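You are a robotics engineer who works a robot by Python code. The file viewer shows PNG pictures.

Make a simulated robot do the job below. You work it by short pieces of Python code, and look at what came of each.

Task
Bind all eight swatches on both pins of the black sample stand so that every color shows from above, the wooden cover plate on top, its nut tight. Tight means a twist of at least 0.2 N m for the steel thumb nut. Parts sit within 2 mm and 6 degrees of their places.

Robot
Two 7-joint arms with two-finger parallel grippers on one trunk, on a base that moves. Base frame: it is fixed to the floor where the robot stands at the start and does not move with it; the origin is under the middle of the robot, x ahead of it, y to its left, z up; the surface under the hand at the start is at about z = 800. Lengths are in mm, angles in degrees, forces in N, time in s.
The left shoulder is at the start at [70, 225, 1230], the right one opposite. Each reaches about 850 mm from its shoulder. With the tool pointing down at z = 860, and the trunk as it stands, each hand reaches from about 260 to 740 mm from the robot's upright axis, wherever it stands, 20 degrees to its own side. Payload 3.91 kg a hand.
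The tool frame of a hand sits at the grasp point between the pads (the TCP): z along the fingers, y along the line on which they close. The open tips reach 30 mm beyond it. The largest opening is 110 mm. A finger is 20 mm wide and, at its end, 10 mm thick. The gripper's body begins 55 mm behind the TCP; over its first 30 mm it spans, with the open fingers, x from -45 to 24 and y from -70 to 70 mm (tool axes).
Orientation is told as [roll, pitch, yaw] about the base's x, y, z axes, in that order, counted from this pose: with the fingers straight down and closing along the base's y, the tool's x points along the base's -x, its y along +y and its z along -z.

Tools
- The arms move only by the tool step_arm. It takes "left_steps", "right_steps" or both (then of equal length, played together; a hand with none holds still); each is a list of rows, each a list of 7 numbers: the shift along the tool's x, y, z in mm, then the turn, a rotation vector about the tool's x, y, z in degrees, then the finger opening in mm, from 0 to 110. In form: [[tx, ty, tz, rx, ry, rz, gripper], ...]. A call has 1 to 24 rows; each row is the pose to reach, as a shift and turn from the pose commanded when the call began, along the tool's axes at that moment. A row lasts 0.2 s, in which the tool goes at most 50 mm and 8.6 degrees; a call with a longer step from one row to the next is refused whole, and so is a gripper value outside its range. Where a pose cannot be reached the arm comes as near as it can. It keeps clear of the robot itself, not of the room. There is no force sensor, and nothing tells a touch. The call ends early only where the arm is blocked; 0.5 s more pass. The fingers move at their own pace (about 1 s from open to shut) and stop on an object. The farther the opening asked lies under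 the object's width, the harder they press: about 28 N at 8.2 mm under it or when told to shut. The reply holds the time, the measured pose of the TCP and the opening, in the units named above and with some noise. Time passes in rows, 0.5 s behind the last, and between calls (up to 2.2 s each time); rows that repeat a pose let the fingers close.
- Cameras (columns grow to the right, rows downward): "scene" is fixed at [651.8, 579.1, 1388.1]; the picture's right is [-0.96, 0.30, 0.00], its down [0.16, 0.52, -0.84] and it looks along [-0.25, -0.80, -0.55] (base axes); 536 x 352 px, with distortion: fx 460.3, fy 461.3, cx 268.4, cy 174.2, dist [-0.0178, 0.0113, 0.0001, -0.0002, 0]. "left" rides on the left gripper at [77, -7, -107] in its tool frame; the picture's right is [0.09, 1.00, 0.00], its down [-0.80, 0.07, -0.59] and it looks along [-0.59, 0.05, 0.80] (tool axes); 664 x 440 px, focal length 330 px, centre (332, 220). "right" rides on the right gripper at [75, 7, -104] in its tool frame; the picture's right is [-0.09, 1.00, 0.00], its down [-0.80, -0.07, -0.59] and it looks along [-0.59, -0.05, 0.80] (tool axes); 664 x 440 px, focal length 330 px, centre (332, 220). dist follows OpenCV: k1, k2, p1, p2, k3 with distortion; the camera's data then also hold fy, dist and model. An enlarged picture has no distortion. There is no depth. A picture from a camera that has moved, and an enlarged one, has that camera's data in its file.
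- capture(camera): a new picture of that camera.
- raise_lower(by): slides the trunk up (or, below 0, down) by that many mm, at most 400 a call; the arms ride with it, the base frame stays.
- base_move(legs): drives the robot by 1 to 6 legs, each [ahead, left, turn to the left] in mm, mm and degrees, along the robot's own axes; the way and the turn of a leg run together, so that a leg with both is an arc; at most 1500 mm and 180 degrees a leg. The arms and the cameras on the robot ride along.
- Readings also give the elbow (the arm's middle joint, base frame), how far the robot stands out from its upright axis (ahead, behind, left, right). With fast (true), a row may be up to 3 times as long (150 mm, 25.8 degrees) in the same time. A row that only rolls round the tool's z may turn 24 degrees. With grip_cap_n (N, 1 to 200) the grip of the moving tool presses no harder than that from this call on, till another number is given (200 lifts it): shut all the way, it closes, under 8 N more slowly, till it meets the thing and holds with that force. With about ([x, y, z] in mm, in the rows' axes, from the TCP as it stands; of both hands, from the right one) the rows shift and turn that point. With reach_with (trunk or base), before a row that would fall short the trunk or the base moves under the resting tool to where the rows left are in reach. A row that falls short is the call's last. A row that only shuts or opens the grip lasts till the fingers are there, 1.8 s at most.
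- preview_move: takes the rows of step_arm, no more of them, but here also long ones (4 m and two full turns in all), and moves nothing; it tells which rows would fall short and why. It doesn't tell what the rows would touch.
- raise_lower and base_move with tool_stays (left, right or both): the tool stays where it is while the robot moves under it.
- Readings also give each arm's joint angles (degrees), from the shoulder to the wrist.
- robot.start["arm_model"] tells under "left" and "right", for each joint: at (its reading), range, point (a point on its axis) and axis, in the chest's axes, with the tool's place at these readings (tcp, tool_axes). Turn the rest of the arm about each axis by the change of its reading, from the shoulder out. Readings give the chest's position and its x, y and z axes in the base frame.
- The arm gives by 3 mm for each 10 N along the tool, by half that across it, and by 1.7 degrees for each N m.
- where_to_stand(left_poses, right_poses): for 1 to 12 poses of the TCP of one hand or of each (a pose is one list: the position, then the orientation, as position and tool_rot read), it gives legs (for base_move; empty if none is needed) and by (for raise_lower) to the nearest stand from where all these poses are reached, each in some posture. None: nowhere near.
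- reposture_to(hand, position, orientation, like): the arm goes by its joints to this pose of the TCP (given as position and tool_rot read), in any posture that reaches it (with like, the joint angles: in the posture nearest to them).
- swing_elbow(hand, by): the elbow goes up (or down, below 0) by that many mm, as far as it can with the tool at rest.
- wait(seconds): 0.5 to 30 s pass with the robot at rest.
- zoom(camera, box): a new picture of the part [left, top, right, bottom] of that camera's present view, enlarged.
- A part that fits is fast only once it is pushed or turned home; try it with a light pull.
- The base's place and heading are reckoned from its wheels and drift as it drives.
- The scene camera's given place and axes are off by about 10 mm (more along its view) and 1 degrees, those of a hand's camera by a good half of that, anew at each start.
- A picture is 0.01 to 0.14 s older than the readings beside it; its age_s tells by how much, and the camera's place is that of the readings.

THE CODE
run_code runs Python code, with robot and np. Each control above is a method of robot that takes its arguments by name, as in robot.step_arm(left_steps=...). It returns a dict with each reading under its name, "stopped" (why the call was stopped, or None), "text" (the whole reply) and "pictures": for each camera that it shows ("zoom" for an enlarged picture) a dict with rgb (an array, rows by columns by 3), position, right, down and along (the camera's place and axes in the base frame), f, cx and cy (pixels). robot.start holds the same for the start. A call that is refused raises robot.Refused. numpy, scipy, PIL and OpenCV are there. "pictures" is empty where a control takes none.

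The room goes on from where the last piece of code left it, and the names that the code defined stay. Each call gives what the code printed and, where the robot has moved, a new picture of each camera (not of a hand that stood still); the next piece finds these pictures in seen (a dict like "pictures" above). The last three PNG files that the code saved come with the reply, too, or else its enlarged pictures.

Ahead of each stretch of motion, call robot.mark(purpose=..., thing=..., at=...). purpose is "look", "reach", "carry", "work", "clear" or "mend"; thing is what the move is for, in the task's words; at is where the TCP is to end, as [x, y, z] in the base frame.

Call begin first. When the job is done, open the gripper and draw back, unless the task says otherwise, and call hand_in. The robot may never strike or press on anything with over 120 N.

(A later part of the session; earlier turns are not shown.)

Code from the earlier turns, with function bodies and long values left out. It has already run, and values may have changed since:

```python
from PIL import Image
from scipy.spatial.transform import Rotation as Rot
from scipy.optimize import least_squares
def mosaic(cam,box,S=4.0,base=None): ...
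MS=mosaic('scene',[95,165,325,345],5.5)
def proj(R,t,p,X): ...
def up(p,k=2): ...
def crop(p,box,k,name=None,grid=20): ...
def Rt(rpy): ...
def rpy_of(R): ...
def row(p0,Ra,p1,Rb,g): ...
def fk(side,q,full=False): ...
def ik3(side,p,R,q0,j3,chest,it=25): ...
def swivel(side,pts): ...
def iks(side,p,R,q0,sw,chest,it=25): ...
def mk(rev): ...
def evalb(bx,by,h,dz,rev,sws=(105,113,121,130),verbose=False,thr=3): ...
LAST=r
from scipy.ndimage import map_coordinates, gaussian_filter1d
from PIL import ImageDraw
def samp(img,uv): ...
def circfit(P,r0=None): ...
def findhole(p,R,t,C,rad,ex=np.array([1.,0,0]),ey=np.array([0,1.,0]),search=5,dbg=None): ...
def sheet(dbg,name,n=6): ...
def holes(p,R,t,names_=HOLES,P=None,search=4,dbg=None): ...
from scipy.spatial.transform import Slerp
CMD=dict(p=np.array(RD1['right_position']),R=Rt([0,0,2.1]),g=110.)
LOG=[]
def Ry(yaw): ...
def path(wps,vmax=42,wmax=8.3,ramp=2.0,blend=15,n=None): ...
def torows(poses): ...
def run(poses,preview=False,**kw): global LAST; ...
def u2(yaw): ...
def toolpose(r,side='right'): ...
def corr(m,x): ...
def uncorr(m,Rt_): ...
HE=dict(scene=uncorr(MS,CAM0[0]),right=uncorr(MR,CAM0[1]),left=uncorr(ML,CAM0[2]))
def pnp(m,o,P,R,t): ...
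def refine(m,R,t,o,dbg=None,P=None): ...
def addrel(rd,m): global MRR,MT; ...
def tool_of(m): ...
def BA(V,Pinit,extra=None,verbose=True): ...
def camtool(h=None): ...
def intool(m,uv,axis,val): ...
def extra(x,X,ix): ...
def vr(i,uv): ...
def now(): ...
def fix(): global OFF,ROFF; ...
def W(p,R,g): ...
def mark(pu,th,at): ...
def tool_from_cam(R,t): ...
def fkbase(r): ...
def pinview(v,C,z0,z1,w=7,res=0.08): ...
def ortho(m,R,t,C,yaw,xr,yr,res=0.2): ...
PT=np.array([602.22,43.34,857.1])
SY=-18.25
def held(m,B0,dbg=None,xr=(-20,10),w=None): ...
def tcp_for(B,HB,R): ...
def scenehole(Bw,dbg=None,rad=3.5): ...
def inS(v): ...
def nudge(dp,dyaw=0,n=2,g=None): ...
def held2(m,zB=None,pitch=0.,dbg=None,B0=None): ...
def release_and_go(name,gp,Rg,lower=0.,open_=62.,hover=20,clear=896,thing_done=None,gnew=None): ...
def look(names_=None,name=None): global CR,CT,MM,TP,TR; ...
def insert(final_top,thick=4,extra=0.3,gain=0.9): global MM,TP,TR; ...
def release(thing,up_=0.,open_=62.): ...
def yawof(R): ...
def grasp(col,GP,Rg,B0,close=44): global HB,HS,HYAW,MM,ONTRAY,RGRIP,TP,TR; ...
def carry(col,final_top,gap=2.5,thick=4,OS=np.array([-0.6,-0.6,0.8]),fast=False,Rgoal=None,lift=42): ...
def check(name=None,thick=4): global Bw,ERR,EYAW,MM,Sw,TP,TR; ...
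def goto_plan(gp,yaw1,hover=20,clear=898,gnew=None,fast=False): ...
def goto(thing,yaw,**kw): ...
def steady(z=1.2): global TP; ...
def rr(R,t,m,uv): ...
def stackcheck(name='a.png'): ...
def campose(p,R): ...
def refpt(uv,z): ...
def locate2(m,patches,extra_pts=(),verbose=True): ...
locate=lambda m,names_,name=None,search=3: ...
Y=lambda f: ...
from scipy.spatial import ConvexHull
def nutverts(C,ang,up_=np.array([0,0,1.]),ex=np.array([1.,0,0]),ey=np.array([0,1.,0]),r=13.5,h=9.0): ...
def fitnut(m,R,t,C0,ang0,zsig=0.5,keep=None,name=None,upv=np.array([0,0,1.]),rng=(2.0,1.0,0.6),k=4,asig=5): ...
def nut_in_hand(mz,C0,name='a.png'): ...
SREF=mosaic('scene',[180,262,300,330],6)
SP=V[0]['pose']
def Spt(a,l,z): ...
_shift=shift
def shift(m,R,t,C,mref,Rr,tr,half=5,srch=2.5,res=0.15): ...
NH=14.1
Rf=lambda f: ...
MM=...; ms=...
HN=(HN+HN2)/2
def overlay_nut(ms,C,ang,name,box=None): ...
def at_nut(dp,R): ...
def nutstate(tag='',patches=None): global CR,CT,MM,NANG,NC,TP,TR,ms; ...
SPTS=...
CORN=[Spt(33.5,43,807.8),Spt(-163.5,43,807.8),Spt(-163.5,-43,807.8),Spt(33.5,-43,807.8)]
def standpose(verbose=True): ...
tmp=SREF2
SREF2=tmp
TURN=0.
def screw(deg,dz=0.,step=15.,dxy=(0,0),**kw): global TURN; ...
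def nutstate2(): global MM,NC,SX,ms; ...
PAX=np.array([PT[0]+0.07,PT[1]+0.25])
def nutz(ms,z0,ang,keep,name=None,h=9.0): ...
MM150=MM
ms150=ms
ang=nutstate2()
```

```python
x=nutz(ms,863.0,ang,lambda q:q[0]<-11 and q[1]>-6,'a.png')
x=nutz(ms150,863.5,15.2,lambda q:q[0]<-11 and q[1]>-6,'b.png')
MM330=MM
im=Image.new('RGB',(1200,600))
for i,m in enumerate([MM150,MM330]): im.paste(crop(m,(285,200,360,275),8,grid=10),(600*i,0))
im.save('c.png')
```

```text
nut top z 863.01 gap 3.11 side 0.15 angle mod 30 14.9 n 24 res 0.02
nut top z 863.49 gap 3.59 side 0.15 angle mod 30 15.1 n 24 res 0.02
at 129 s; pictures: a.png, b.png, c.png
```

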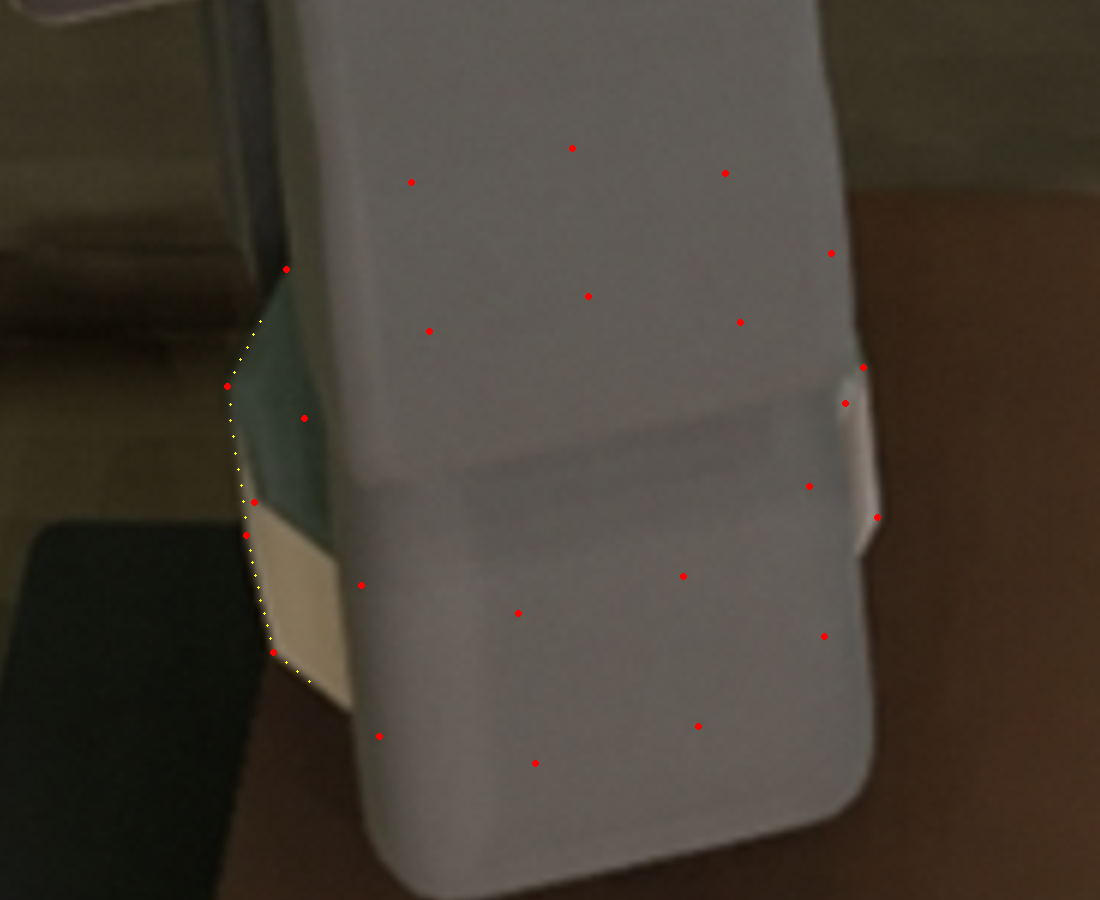

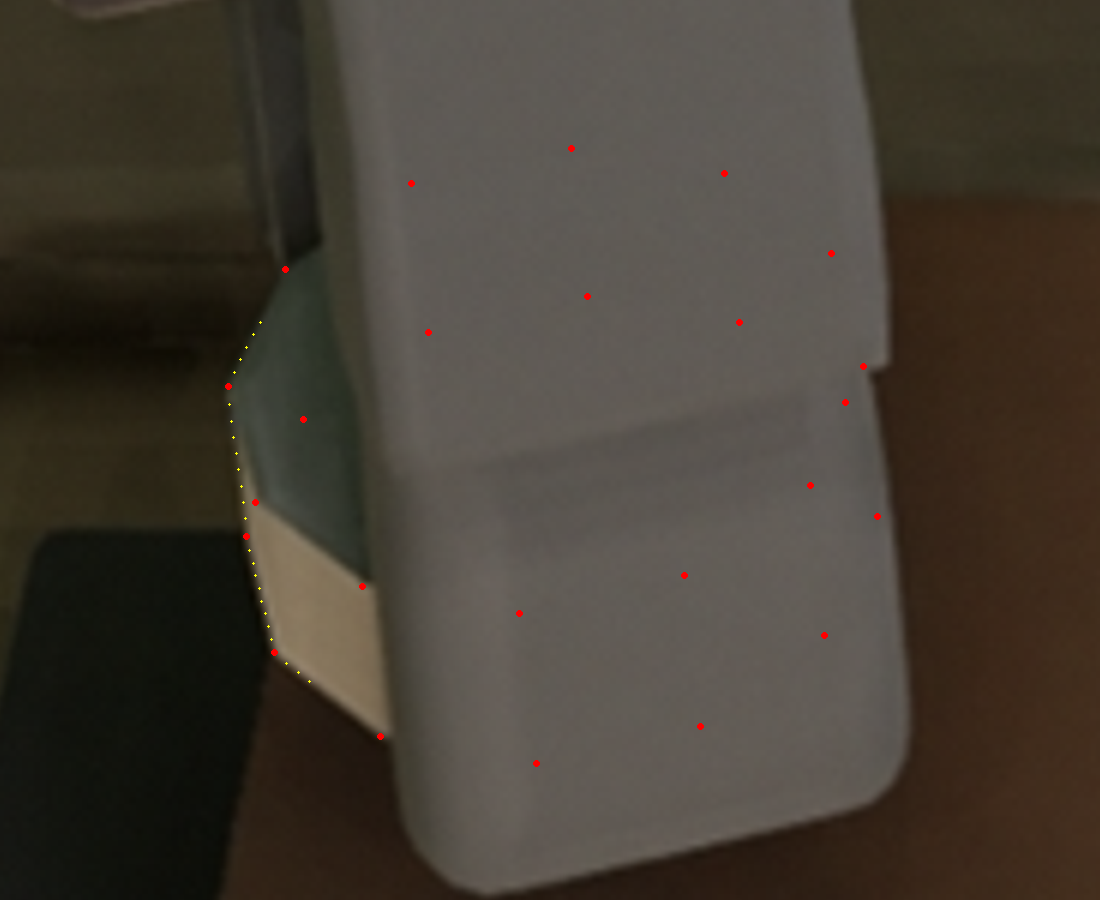

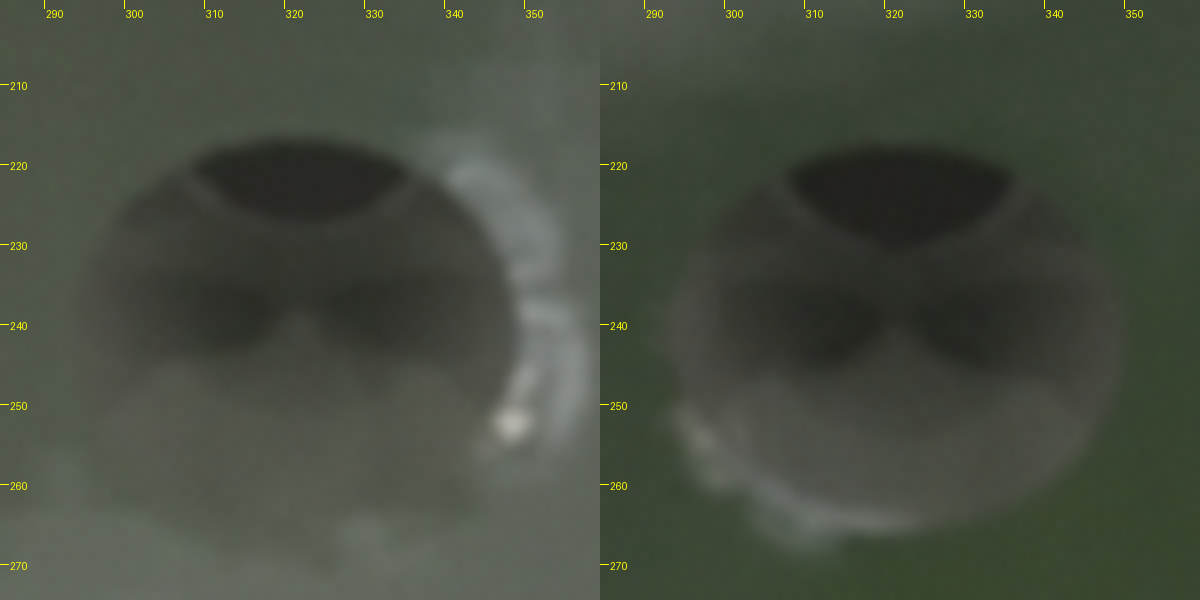

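```python
def turnposes(deg,dz=0.,step=22.,dxy=(0,0),g=None):
    n=int(np.ceil(abs(deg)/step))+1;v=np.ones(n);v[0]=v[-1]=0.5;f=np.cumsum(v)/v.sum();R=CMD['R']
    return [(CMD['p']+np.array([dxy[0],dxy[1],-dz])*a,R@Rot.from_euler('z',deg*a,degrees=True).as_matrix(),CMD['g'] if g is None else g) for a in f]
def unwind(deg=330,dz=0.,dxy=(0,0)):
    ps=[(CMD['p'],CMD['R'],34.)]+turnposes(-deg,dz,dxy=dxy,g=34.)
    if run(ps,preview=True): run(ps);return True
def freestate(z0,ang):
    global ms,MM,DXY
    MM=robot.zoom(camera='right',box=[245,130,405,236])['pictures']['zoom'];TP,TR=tool_of(MM)
    R,t=camtool();F_=np.diag([1.,-1,-1]);C0=TR.T@(np.r_[PAX,z0]-TP);C0[:2]*=0.5
    x=fitnut(MM,F_@R,F_@t,F_@C0,15,zsig=1.0,name='b.png',rng=(2.5,1.5,0.8,0.5),keep=lambda q,n,i,j:abs(n[0])<0.9)
    h=F_@x[:3];DXY=(TR@np.array([h[0]+0.15,h[1]+0.13,0]))[:2];print('nut in tool',h,'angle',x[3].round(2),'shift wanted',DXY)
    ms=robot.zoom(camera='scene',box=[155,250,244.3,308.6])['pictures']['zoom'];up(ms).save('a.png')
    return h
if unwind(330,dz=-0.8,dxy=(-0.3,0)):
    freestate(863.0,15);x=nutz(ms,863.0,15,lambda q:q[0]>5 and q[1]>-6,'c.png')
```

```text
17 rows: right hand would fall short: row 14, 15, 16, 17 (row 14: joint 5, 7 at its end (1 is at the shoulder); short by 2.0 mm and 62.0 degrees; another posture of the arm reaches the last pose; with reach_with the robot looks for a place from which the rows are in reach)
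at 129 s; pictures: scene
```

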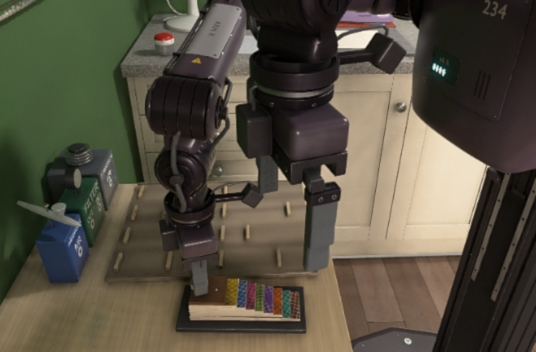

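```python
for deg,st in [(240,22),(270,22),(300,22),(330,22),(300,15),(330,15.5)]:
    ps=[(CMD['p'],CMD['R'],34.)]+turnposes(-deg,-0.8,step=st,g=34.);print(deg,st,end=' ');run(ps,preview=True)
print(np.array(torows([(CMD['p'],CMD['R'],34.)]+turnposes(-330,-0.8,g=34.))))
for deg in(270,300,330):
    ps=[(CMD['p'],CMD['R'],34.)]+turnposes(-deg,0,g=34.);print(deg,'pure roll',end=' ');run(ps,preview=True)
```

```text
240 22 13 rows: every row is in reach
270 22 15 rows: every row is in reach
300 22 16 rows: right hand would fall short: row 15, 16 (row 15: joint 5, 7 at its end (1 is at the shoulder); short by 1.0 mm and 48.0 degrees; another posture of the arm reaches the last pose; with reach_with the robot looks for a place from which the rows are in reach)
330 22 17 rows: right hand would fall short: row 14, 15, 16, 17 (row 14: joint 5, 7 at its end (1 is at the shoulder); short by 2.0 mm and 62.0 degrees; another posture of the arm reaches the last pose; with reach_with the robot looks for a place from which the rows are in reach)
300 15 22 rows: right hand would fall short: row 20, 21, 22 (row 20: joint 5, 7 at its end (1 is at the shoulder); short by 2.0 mm and 59.0 degrees; another posture of the arm reaches the last pose; with reach_with the robot looks for a place from which the rows are in reach)
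330 15.5 24 rows: right hand would fall short: row 20, 21, 22, 23, 24 (row 20: joint 5, 7 at its end (1 is at the shoulder); short by 2.0 mm and 59.0 degrees; another posture of the arm reaches the last pose; with reach_with the robot looks for a place from which the rows are in reach)
[[   0.      0.      0.      0.      0.      0.     34.  ]
 [  -0.      0.     -0.03   -0.     -0.    -11.     34.  ]
 [  -0.      0.     -0.08   -0.     -0.    -33.     34.  ]
 [  -0.      0.     -0.13    0.      0.    -55.     34.  ]
 [  -0.      0.     -0.19    0.     -0.    -77.     34.  ]
 [  -0.      0.     -0.24   -0.     -0.    -99.     34.  ]
 [  -0.      0.     -0.29    0.     -0.   -121.     34.  ]
 [  -0.      0.     -0.35    0.     -0.   -143.     34.  ]
 [  -0.      0.     -0.4     0.      0.   -165.     34.  ]
 [  -0.      0.     -0.45   -0.     -0.   -187.     34.  ]
 [  -0.      0.     -0.51    0.      0.   -209.     34.  ]
 [  -0.      0.     -0.56    0.      0.   -231.     34.  ]
 [  -0.      0.     -0.61    0.     -0.   -253.     34.  ]
 [  -0.      0.     -0.67   -0.     -0.     85.     34.  ]
 [  -0.      0.     -0.72   -0.     -0.     63.     34.  ]
 [  -0.      0.     -0.77    0.     -0.     41.     34.  ]
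 [  -0.      0.     -0.8     0.      0.     30.     34.  ]]
270 pure roll 15 rows: every row is in reach
300 pure roll 16 rows: right hand would fall short: row 15, 16 (row 15: joint 5, 7 at its end (1 is at the shoulder); short by 1.0 mm and 48.0 degrees; another posture of the arm reaches the last pose; with reach_with the robot looks for a place from which the rows are in reach)
330 pure roll 17 rows: right hand would fall short: row 14, 15, 16, 17 (row 14: joint 5, 7 at its end (1 is at the shoulder); short by 2.0 mm and 62.0 degrees; another posture of the arm reaches the last pose; with reach_with the robot looks for a place from which the rows are in reach)
at 129 s; pictures: scene
```

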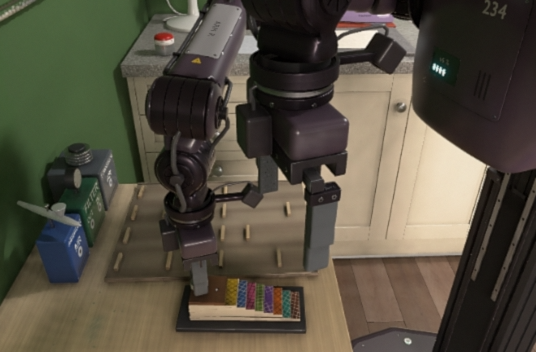

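```python
def torows(poses):
    rows=[];prev=np.zeros(3)
    for p,R,g in poses:
        r=row(CMD['p'],CMD['R'],p,R,g);rv=np.array(r[3:6]);a=np.linalg.norm(rv)
        if a>1e-3:
            alt=rv*(a-360)/a
            if np.linalg.norm(alt-prev)<np.linalg.norm(rv-prev): r[3:6]=map(float,alt)
        prev=np.array(r[3:6]);rows.append(r)
    return rows
if unwind(330,dz=-0.8,dxy=(-0.3,0)):
    freestate(863.0,15);x=nutz(ms,863.0,15,lambda q:q[0]>5 and q[1]>-6,'c.png')
```

```text
17 rows: every row is in reach
rows 17 t 132.9 stopped None | pos [604.0, 42.9, 887.1] rot [0.0, -0.2, -29.8] w 34.4
   meas-cmd [-0.01 -0.84  0.4 ] [-0.1   0.03  0.2 ] q [108.1, 2.1, -133.8, 81.1, -49.4, 23.7, -157.5] chest [84.6, 53.5, 1227.8]
nut [ -0.71   0.26 -24.61  14.57] med res 0.01
nut in tool [-0.71 -0.26 24.61] angle 14.57 shift wanted [ 0.43 -0.39]
nut top z 862.97 gap 3.07 side 0.05 angle mod 30 14.9 n 28 res 0.02
at 133 s; pictures: scene, right, b.png, a.png, c.png
```

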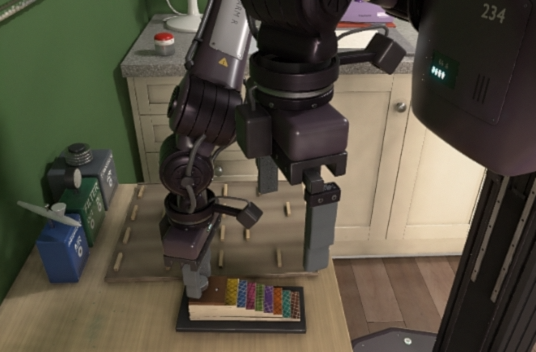

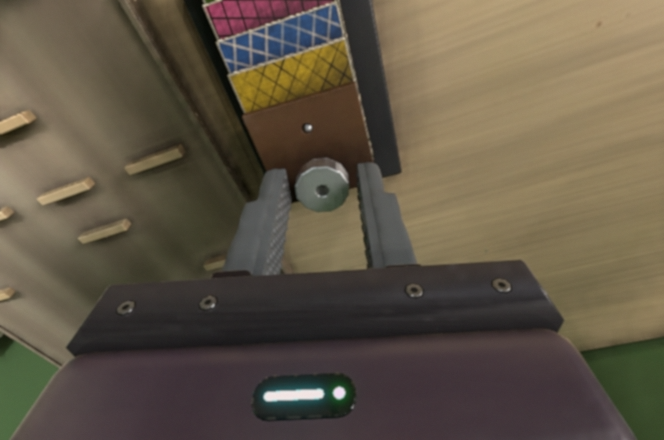

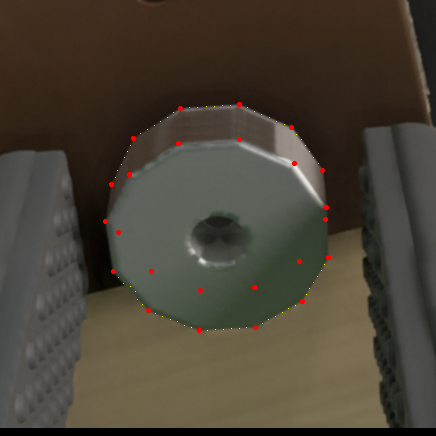

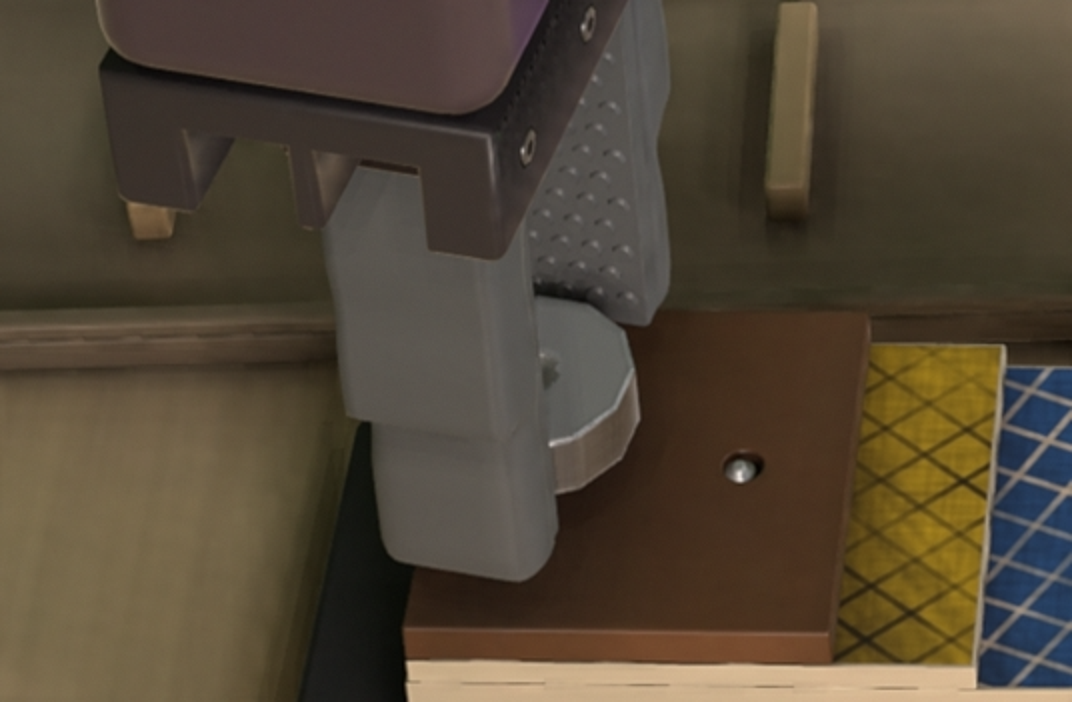

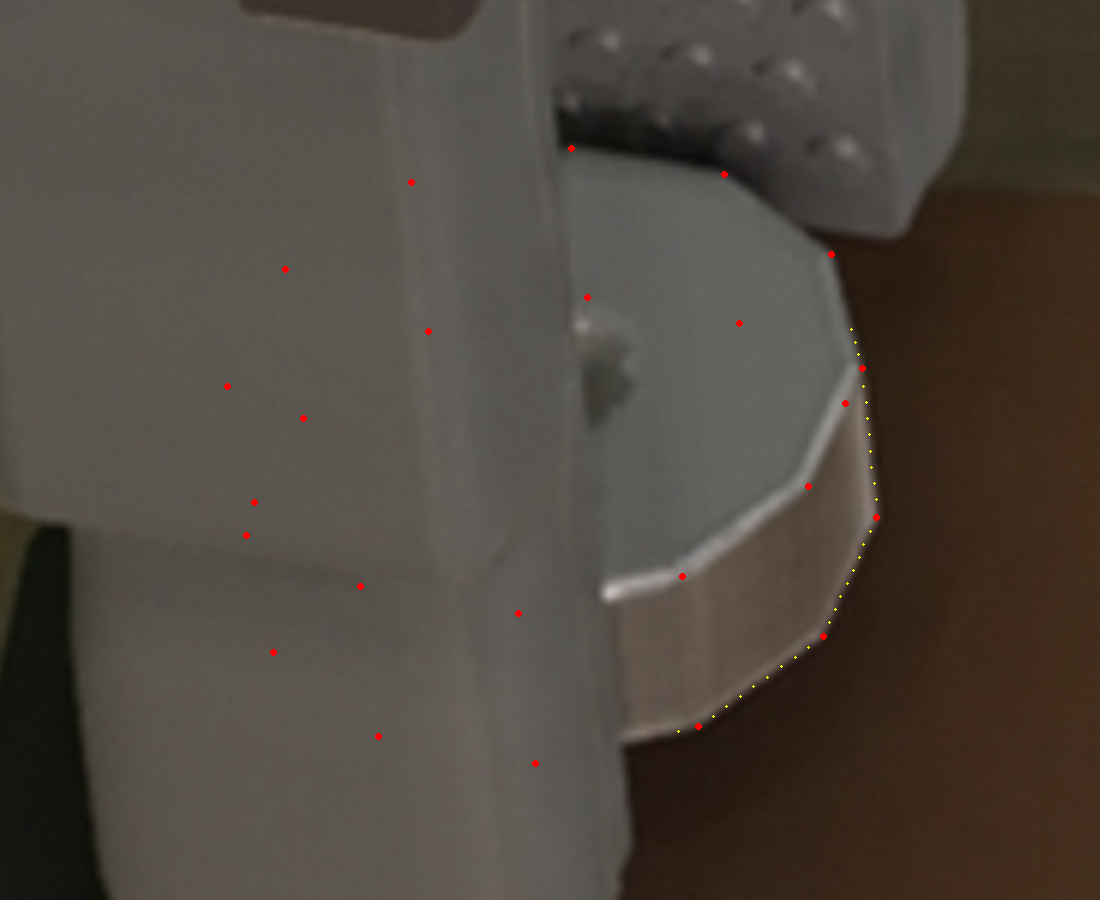

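```python
def stroke(deg,dxy=(0,0),step=20.,extra=0.1):
    global TURN
    pre=[];c0=dict(CMD)
    if np.hypot(*dxy)>0.35: pre=[(CMD['p']+np.r_[np.array(dxy)*0.7,0],CMD['R'],30.)]
    p=pre[0][0] if pre else CMD['p']
    pre+=[(p,CMD['R'],16.)]
    CMD['p']=p;tp=turnposes(deg,deg/360+extra,step=step,g=16.);CMD.update(c0)
    if run(pre+tp,preview=True): run(pre+tp);TURN+=deg;return True
if stroke(330,DXY):
    ang=nutstate2();x=nutz(ms,862.1,ang,lambda q:q[0]<-11 and q[1]>-6)
    if abs(x[1]-862.08)<0.25 and abs(SX[2])<0.5 and unwind(330):
        freestate(x[1],15);x=nutz(ms,x[1],15,lambda q:q[0]>5 and q[1]>-6)
```

```text
20 rows: every row is in reach
rows 20 t 138.0 stopped None | pos [604.2, 44.3, 886.3] rot [-0.1, 0.0, -0.3] w 25.0
   meas-cmd [-0.11  0.84  0.62] [-0.1  0.2 -0.3] q [90.1, 10.3, -106.8, 73.6, -73.8, 4.6, 156.2] chest [84.9, 52.4, 1234.8]
nut [ -0.89   0.1  -24.66  15.05] med res 0.01
turned 660.0 in hand [-0.89 -0.1  24.66] angle 15.05 reported nut top [ 1.64 -0.16  4.83]
stack shift at pin [ 0.1  -0.32] turn -0.09 n 14 res 0.01
  stand corner [ 0.18 -0.19  0.  ] 0.99
  stand corner [ 0.31 -0.07  0.  ] 0.98
  stand corner [ 0.17 -0.05  0.  ] 0.99
  stand corner [0.08 0.03 0.  ] 0.87
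nut top z 862.42 gap 2.52 side 0.24 angle mod 30 15.1 n 24 res 0.01
at 138 s; pictures: scene, right, a.png, b.png
```

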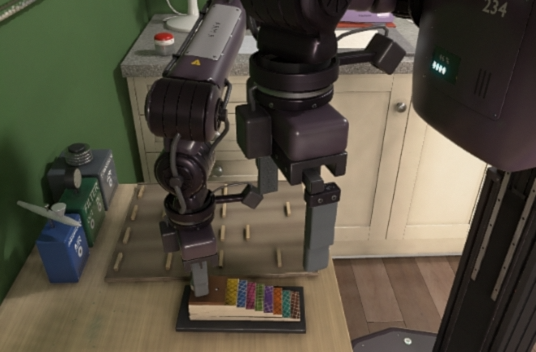

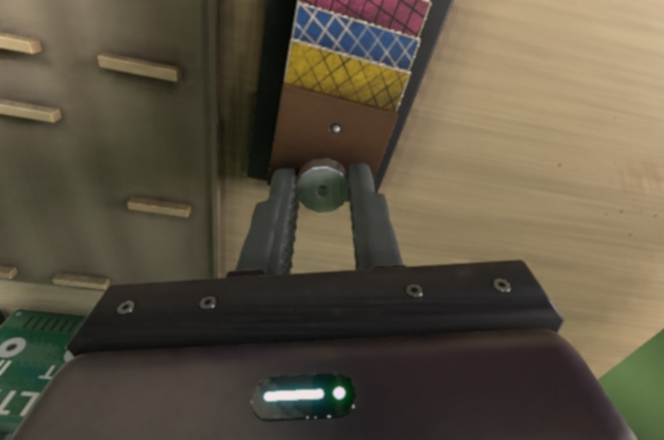

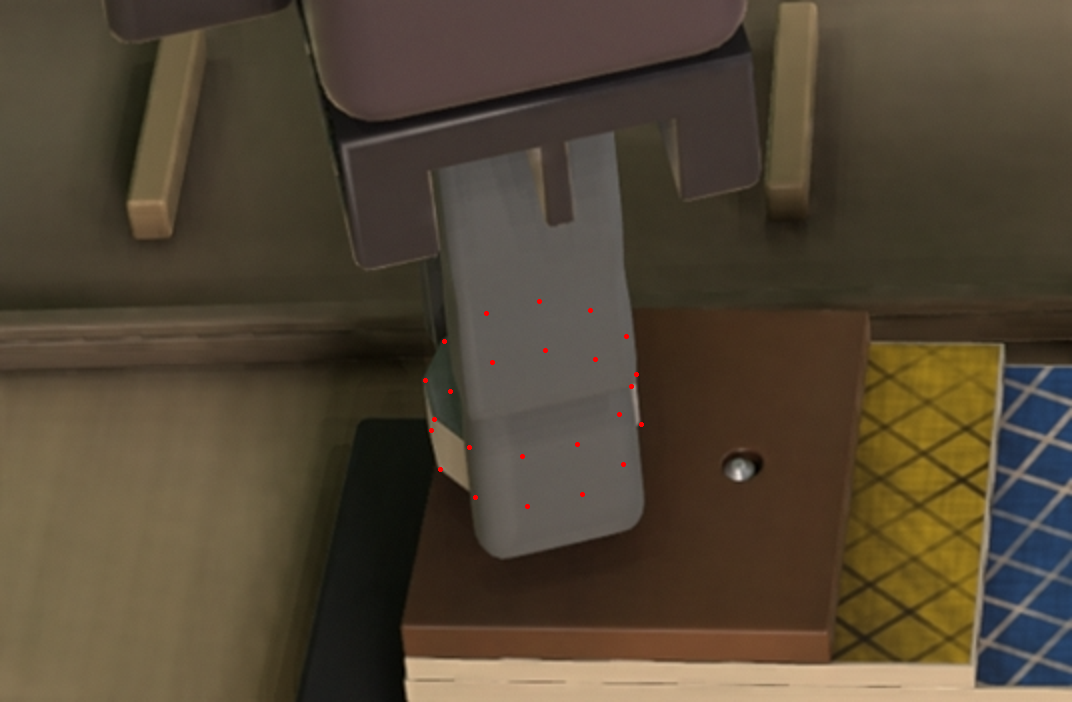

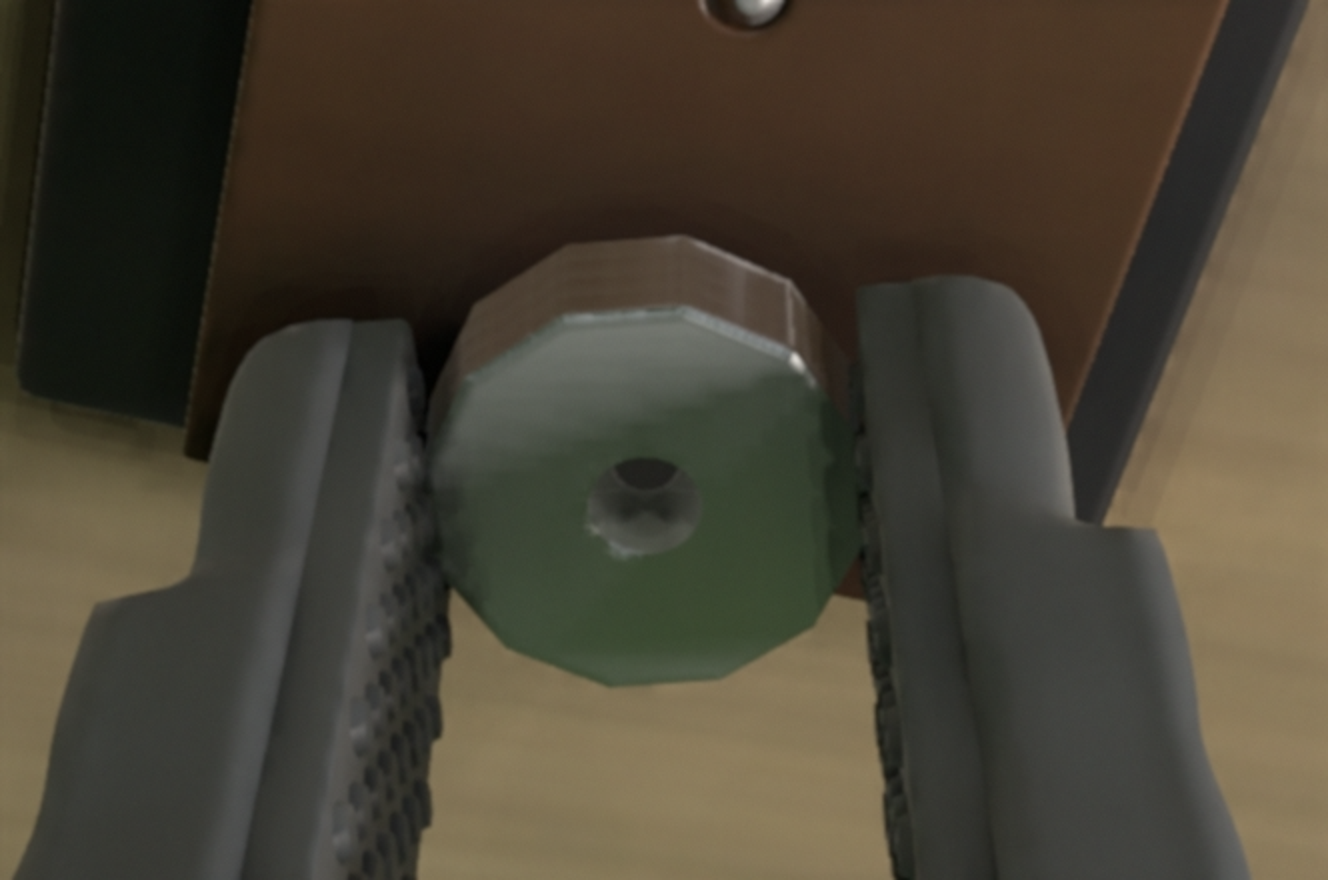

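```python
PAX0=np.array([PT[0]+0.07,PT[1]+0.27])
def nz(z0,ang,side):
    global PAX
    PAX=PAX0+SX[:2]
    return nutz(ms,z0,ang,(lambda q:q[0]<-11 and q[1]>-6) if side=='L' else (lambda q:q[0]>5 and q[1]>-6))
x=nz(862.1,ang,'L')
if unwind(330):
    freestate(x[1],15);SX,_=standpose();x=nz(x[1],15,'R')
    if stroke(330,DXY):
        ang=nutstate2();x=nz(861.2,ang,'L')
```

```text
nut top z 862.13 gap 2.23 side 0.11 angle mod 30 15.1 n 24 res 0.02
17 rows: every row is in reach
rows 17 t 142.3 stopped None | pos [604.6, 44.1, 886.8] rot [0.1, -0.2, -29.8] w 34.1
   meas-cmd [0.29 0.64 1.12] [-0.01 -0.02  0.2 ] q [107.0, 1.7, -134.5, 80.4, -48.7, 23.1, -157.4] chest [85.5, 52.9, 1237.8]
nut [ -0.38   0.   -24.83  14.73] med res 0.01
nut in tool [-0.38 -0.   24.83] angle 14.73 shift wanted [ 0.26 -0.01]
stack shift at pin [ 0.11 -0.32] turn -0.09 n 14 res 0.01
  stand corner [ 0.18 -0.2   0.  ] 0.99
  stand corner [ 0.26 -0.08  0.  ] 0.98
  stand corner [ 0.17 -0.05  0.  ] 0.99
  stand corner [0.2  0.26 0.  ] 0.46
nut top z 862.12 gap 2.22 side -0.01 angle mod 30 14.6 n 28 res 0.02
19 rows: every row is in reach
rows 19 t 147.0 stopped None | pos [604.2, 44.4, 886.0] rot [-0.1, 0.0, -0.2] w 25.4
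   meas-cmd [-0.11  0.94  1.34] [-0.1  0.2 -0.2] q [90.6, 10.0, -107.8, 73.6, -73.1, 5.2, 156.6] chest [83.7, 54.0, 1236.2]
nut [ -0.81   0.13 -25.29  15.04] med res 0.01
turned 990.0 in hand [-0.81 -0.13 25.29] angle 15.04 reported nut top [ 2.82 -0.89  3.3 ]
stack shift at pin [ 0.12 -0.34] turn -0.10 n 14 res 0.02
  stand corner [ 0.19 -0.2   0.  ] 0.98
  stand corner [ 0.28 -0.1   0.  ] 0.98
  stand corner [ 0.2  -0.05  0.  ] 0.99
  stand corner [0.11 0.02 0.  ] 0.88
nut top z 861.16 gap 1.26 side 0.10 angle mod 30 15.2 n 24 res 0.02
at 147 s; pictures: scene, a.png, b.png
```

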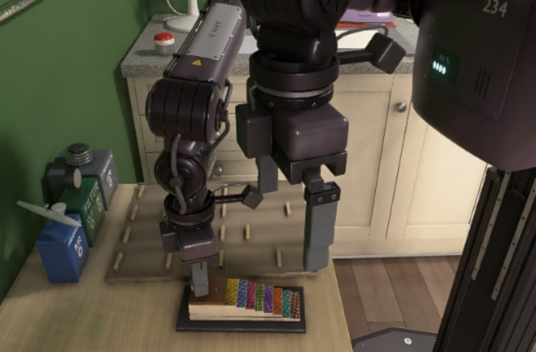

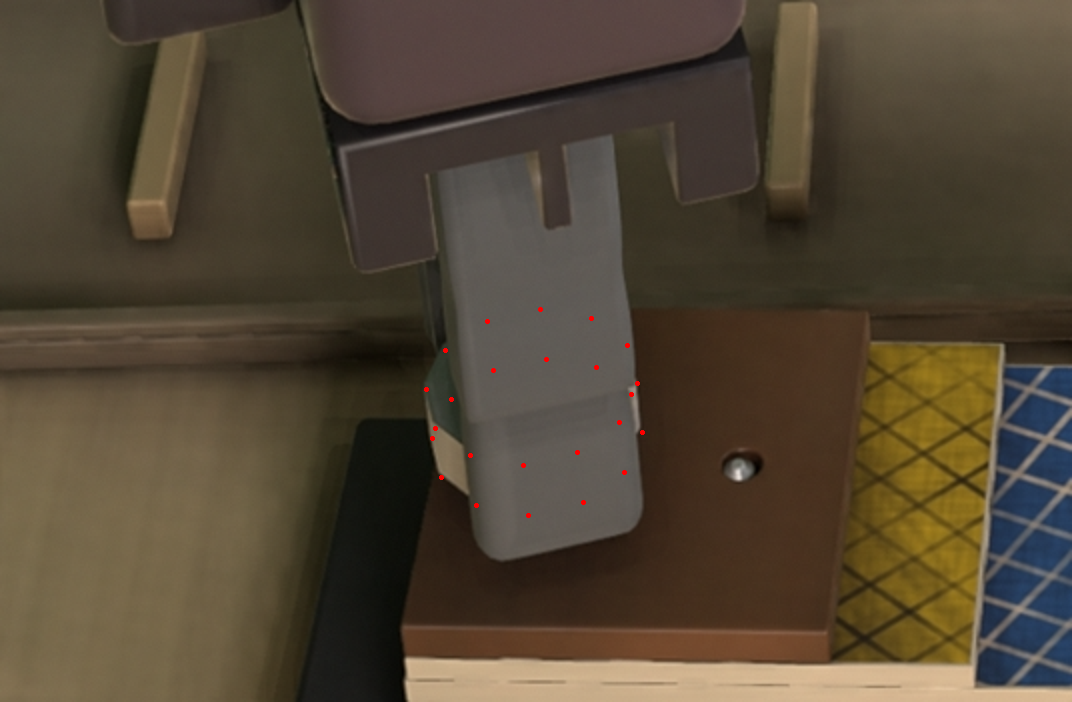

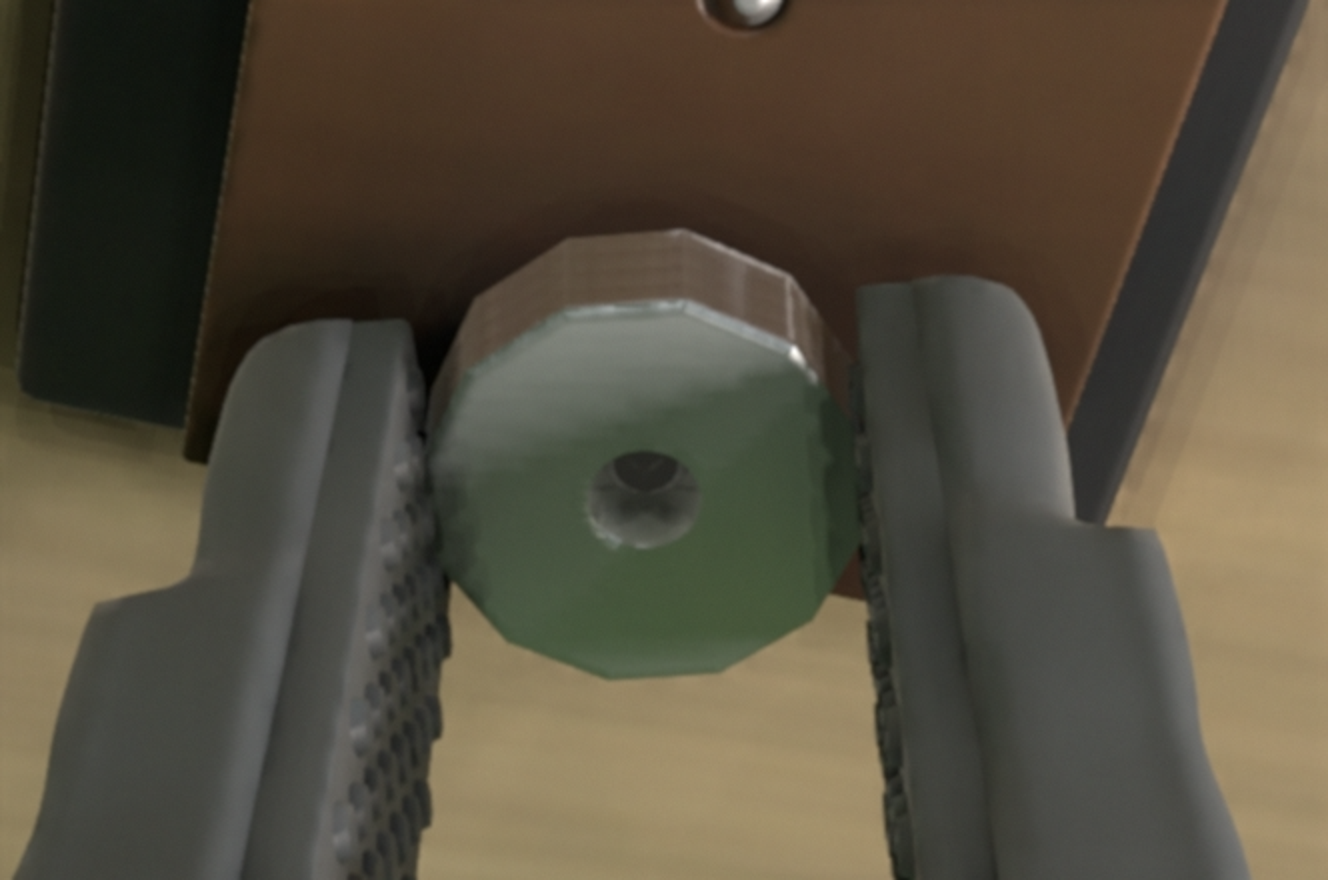

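```python
if unwind(330,dz=0.5):
    freestate(x[1],15);SX,_=standpose();x=nz(x[1],15,'R')
    if stroke(330,DXY):
        ang=nutstate2();x=nz(860.3,ang,'L')
```

```text
17 rows: every row is in reach
rows 17 t 151.3 stopped None | pos [603.7, 44.9, 883.9] rot [-0.1, -0.1, -29.9] w 34.3
   meas-cmd [-0.61  1.44 -0.26] [-0.14  0.16  0.1 ] q [107.5, 0.9, -135.7, 80.5, -47.3, 23.8, -156.2] chest [85.5, 53.3, 1237.7]
nut [ -0.63   0.25 -24.14  14.96] med res 0.01
nut in tool [-0.63 -0.25 24.14] angle 14.96 shift wanted [ 0.35 -0.35]
stack shift at pin [ 0.13 -0.34] turn -0.10 n 14 res 0.02
  stand corner [ 0.2  -0.21  0.  ] 0.98
  stand corner [ 0.28 -0.1   0.  ] 0.98
  stand corner [ 0.2  -0.05  0.  ] 0.99
  stand corner [0.94 2.4  0.  ] 0.45
nut top z 861.18 gap 1.28 side -0.00 angle mod 30 14.9 n 28 res 0.01
20 rows: every row is in reach
rows 20 t 156.4 stopped None | pos [604.1, 42.6, 884.4] rot [0.0, 0.0, -0.3] w 25.4
   meas-cmd [-0.45 -0.62  1.25] [ 0.   0.2 -0.3] q [89.4, 10.5, -106.1, 73.4, -74.1, 3.8, 155.8] chest [84.9, 54.6, 1233.7]
nut [ -0.41   0.13 -23.66  14.82] med res 0.01
turned 1320.0 in hand [-0.41 -0.13 23.66] angle 14.82 reported nut top [ 2.03 -0.87  2.25]
stack shift at pin [ 0.26 -0.75] turn -0.23 n 14 res 0.01
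  stand corner [ 0.39 -0.68  0.  ] 0.98
  stand corner [ 0.62 -0.21  0.  ] 0.98
  stand corner [ 0.36 -0.09  0.  ] 0.99
  stand corner [ 0.13 -0.46  0.  ] 0.88
nut top z 860.34 gap 0.44 side 0.11 angle mod 30 14.7 n 23 res 0.01
at 156 s; pictures: scene, a.png, b.png
```

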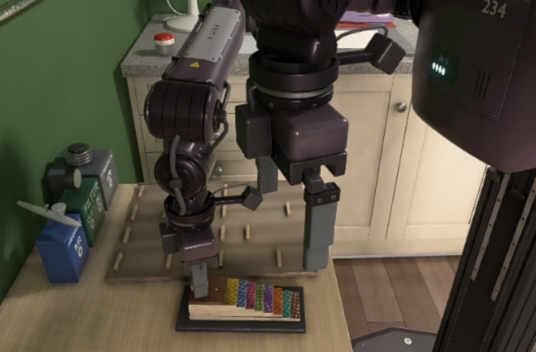

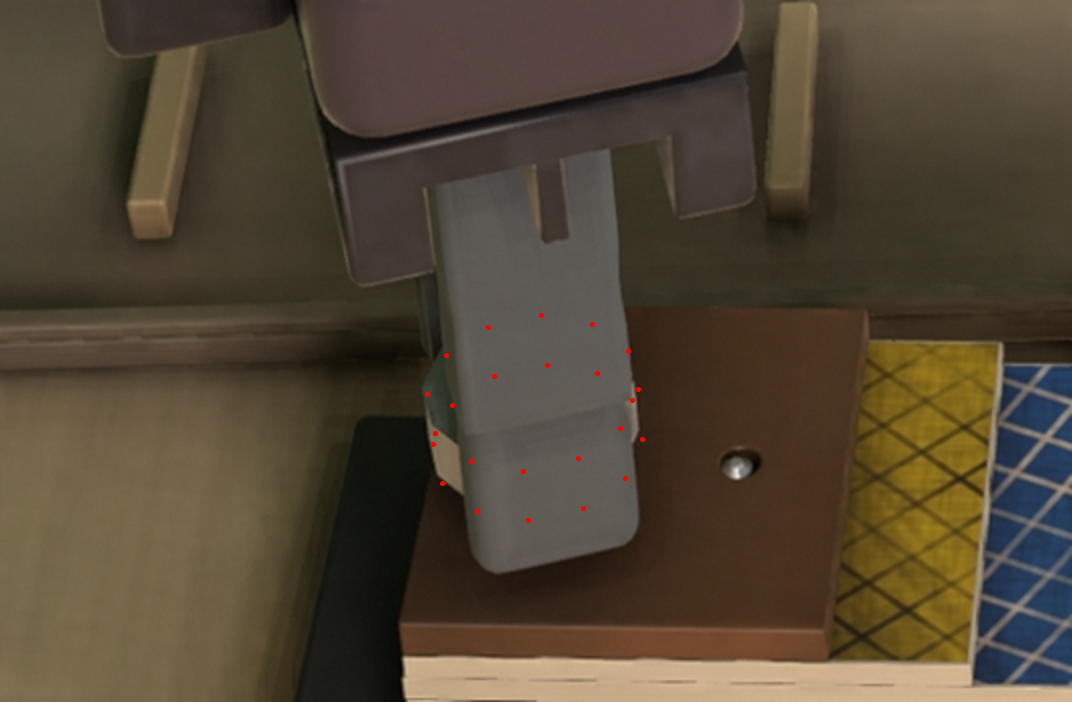

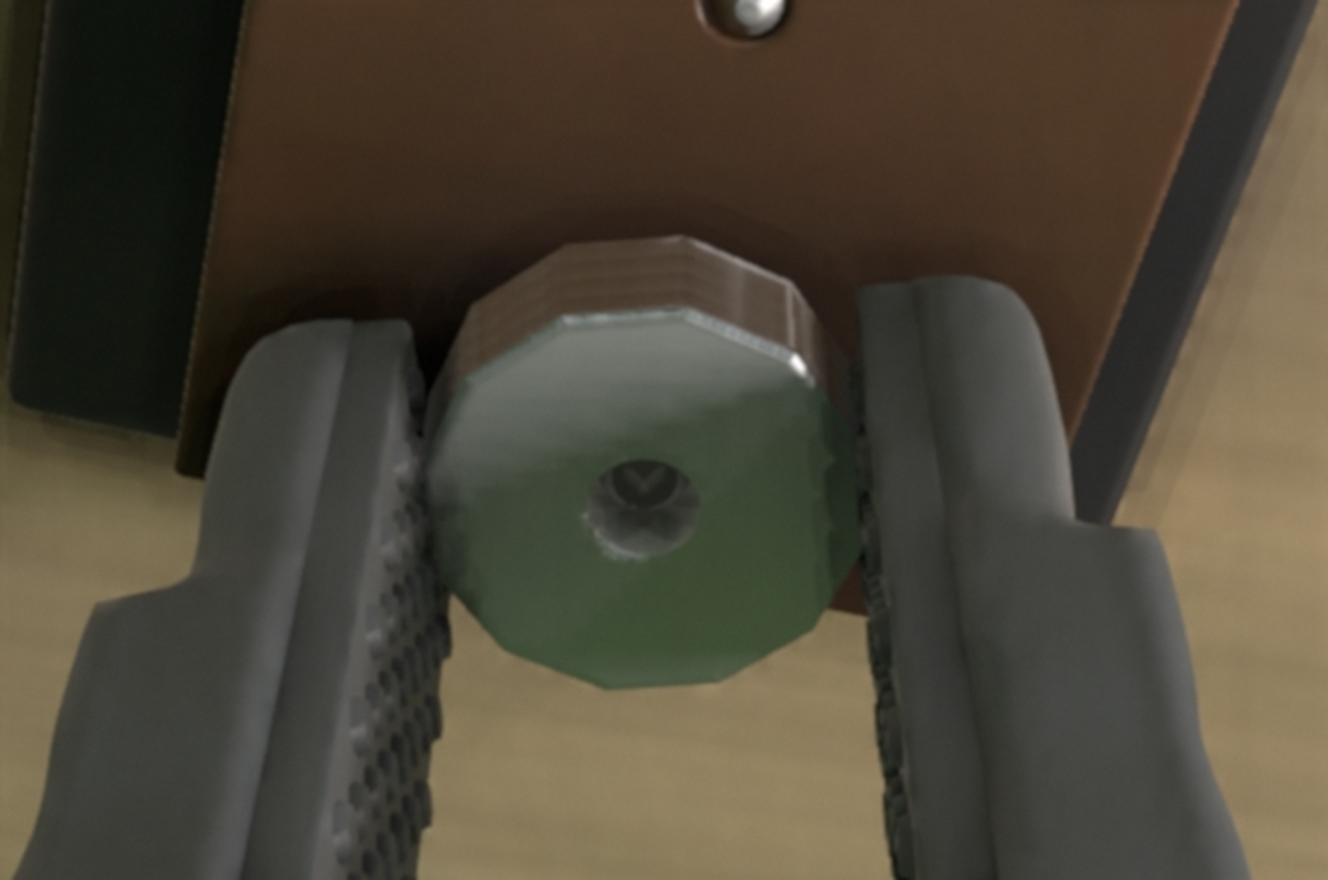

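```python
for L in LOG[-6:]: print(L['r']['left_position'],L['r']['left_tool_rot'],L['r']['chest position'])
LC=dict(p=np.mean([L['r']['left_position'] for L in LOG[-2:]],0),R=Rt([0,0.1,2.1]),g=110.)
LC['p'][2]=LOG[-1]['r']['left_position'][2]
SYN=SY+0.11+SX[2];PINN=np.r_[PAX,0]
RL=Rt([0,-20,SYN]);LG=PINN-158*u2(SYN);LG[2]=833.8;print(LG)
def with_left(f,*a,**k):
    c=dict(CMD);CMD.update(LC)
    try: return f(*a,**k)
    finally: CMD.update(c)
rp=[(CMD['p'],CMD['R'],34.)]+turnposes(-300,0,g=34.)
Rm=Slerp([0,1],Rot.from_matrix([LC['R'],RL]))
lp=with_left(path,[(np.array([455,165,1010.]),Rm(0.65).as_matrix(),104),(LG+[-14,5,70],RL,102),(LG+[-5,1.7,26],RL,102)],n=len(rp),ramp=3,blend=15)
print(np.array([[*a[0],*rpy_of(a[1])] for a in lp]))
lrows=with_left(torows,lp);rrows=torows(rp)
print(robot.preview_move(left_steps=lrows,right_steps=rrows)['text'])
print(robot.preview_move(left_steps=lrows+with_left(torows,[(LG,RL,102)]))['text'])
Rb=Rot.from_euler('z',2.1,degrees=True).as_matrix();q=np.array(LOG[-1]['r']['left_joint angles'])
for sw in(90,105,120,135):
    q_,e,m,el=iks('left',Rb.T@(LG-[85,53,0]),Rb.T@RL,q,sw,np.array([0,0,1230.]));print(sw,q_.round(0),round(m),round(e,3),(Rb@el+[85,53,0]).round(0))
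```

```text
[533.1, 234.3, 1136.0] [0.0, 0.1, 2.0] [84.6, 53.5, 1227.8]
[533.0, 234.1, 1135.7] [0.0, 0.1, 2.0] [84.9, 52.4, 1234.8]
[533.1, 234.1, 1135.9] [0.0, 0.1, 2.0] [85.5, 52.9, 1237.8]
[532.8, 233.8, 1136.0] [0.0, 0.1, 2.0] [83.7, 54.0, 1236.2]
[533.1, 234.0, 1135.9] [0.0, 0.1, 2.0] [85.5, 53.3, 1237.7]
[533.1, 234.0, 1136.0] [0.0, 0.1, 2.0] [84.9, 54.6, 1233.7]
[452.6   92.64 833.8 ]
[[ 530.95  232.1  1132.53   -0.06   -0.26    1.74]
 [ 524.98  226.83 1122.9    -0.23   -1.25    0.73]
 [ 514.47  217.54 1105.94   -0.47   -3.     -1.03]
 [ 502.29  206.78 1086.29   -0.69   -5.03   -3.07]
 [ 489.87  195.81 1066.26   -0.84   -7.12   -5.15]
 [ 477.69  185.05 1046.61   -0.91   -9.16   -7.19]
 [ 465.43  174.02 1026.54   -0.9   -11.25   -9.28]
 [ 455.92  162.41 1006.36   -0.83  -13.2   -11.26]
 [ 451.15  149.02  984.81   -0.73  -14.65  -12.74]
 [ 447.81  135.45  963.41   -0.59  -16.07  -14.2 ]
 [ 444.43  121.6   941.58   -0.41  -17.51  -15.71]
 [ 441.34  108.32  920.08   -0.19  -18.93  -17.21]
 [ 440.96   98.65  897.     -0.    -20.    -18.37]
 [ 444.25   95.66  876.4    -0.    -20.    -18.37]
 [ 446.7    94.68  864.2    -0.    -20.    -18.37]
 [ 447.6    94.34  859.8    -0.    -20.    -18.37]]
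every row is in reach
every row is in reach
90 [ 69.  27. -99. 115. -70. -42. 150.] 14 0.0 [ 395.  410. 1131.]
105 [  83.   23. -114.  116.  -61.  -36.  157.] 15 0.0 [ 419.  389. 1189.]
120 [  95.   15. -126.  117.  -51.  -30.  165.] 7 0.0 [ 433.  355. 1245.]
135 [ 105.    6. -136.  118.  -41.  -25.  172.] 0 0.0 [ 434.  308. 1295.]
at 156 s; pictures: scene
```

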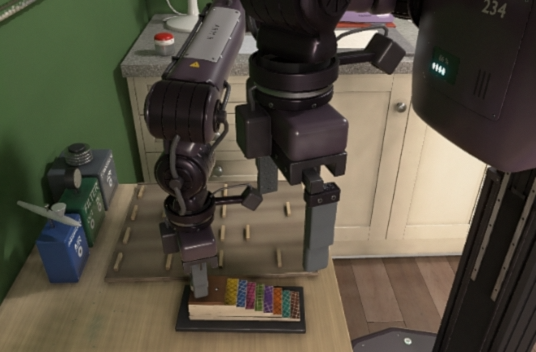

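```python
def run2(lp=None,rp=None,**kw):
    global LAST
    a={}
    if lp: a['left_steps']=with_left(torows,lp)
    if rp: a['right_steps']=torows(rp)
    r=robot.step_arm(**a,**kw);LAST=r
    if lp: LC.update(p=np.array(lp[-1][0]),R=lp[-1][1],g=lp[-1][2])
    if rp: CMD.update(p=np.array(rp[-1][0]),R=rp[-1][1],g=rp[-1][2])
    LOG.append(dict(cmd=dict(CMD),r={k:v for k,v in r.items() if k!='pictures'}))
    print('t',r['time_s'],'stopped',r['stopped'])
    for s_,C in(('left',LC),('right',CMD)):
        print(' ',s_,r[s_+'_position'],r[s_+'_tool_rot'],r[s_+'_gripper_width'],'meas-cmd',np.array(r[s_+'_position'])-C['p'],Rot.from_matrix(Rt(r[s_+'_tool_rot'])@C['R'].T).as_rotvec(degrees=True),r[s_+'_joint angles'])
    if r['stopped'] or 'short' in r['text']: print(r['text'])
mark('reach','black sample stand',LG)
run2(lp,rp)
ML5=mosaic('left',[130,60,560,300],2.6)
Rl,tl=corr(ML5,HE['left'])
im=Image.fromarray(ML5['rgb']);dr=ImageDraw.Draw(im)
for l in(-44,44):
    for a in np.arange(-164,-60,8):
        u=proj(Rl,tl,ML5,np.r_[(PINN+a*u2(SYN)+l*u2(SYN+90))[:2],807.8])[0];dr.ellipse([u[0]-2,u[1]-2,u[0]+2,u[1]+2],fill='red')
im.save('a.png')
up(robot.zoom(camera='scene',box=[160,230,340,348])['pictures']['zoom']).save('b.png')
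```

```text
t 160.5 stopped None
  left [446.5, 93.6, 859.4] [0.0, -20.0, -18.3] 103.0 meas-cmd [-1.1  -0.74 -0.4 ] [-0.    0.    0.07] [90.3, 20.9, -116.6, 120.7, -61.3, -32.5, 164.6]
  right [603.8, 42.1, 885.0] [-0.3, 0.1, -60.2] 34.2 meas-cmd [-0.75 -1.12  1.85] [-0.06  0.51 -0.2 ] [103.4, 4.3, -128.1, 78.5, -55.9, 20.0, -131.9]
at 161 s; pictures: scene, right, left, a.png, b.png
```

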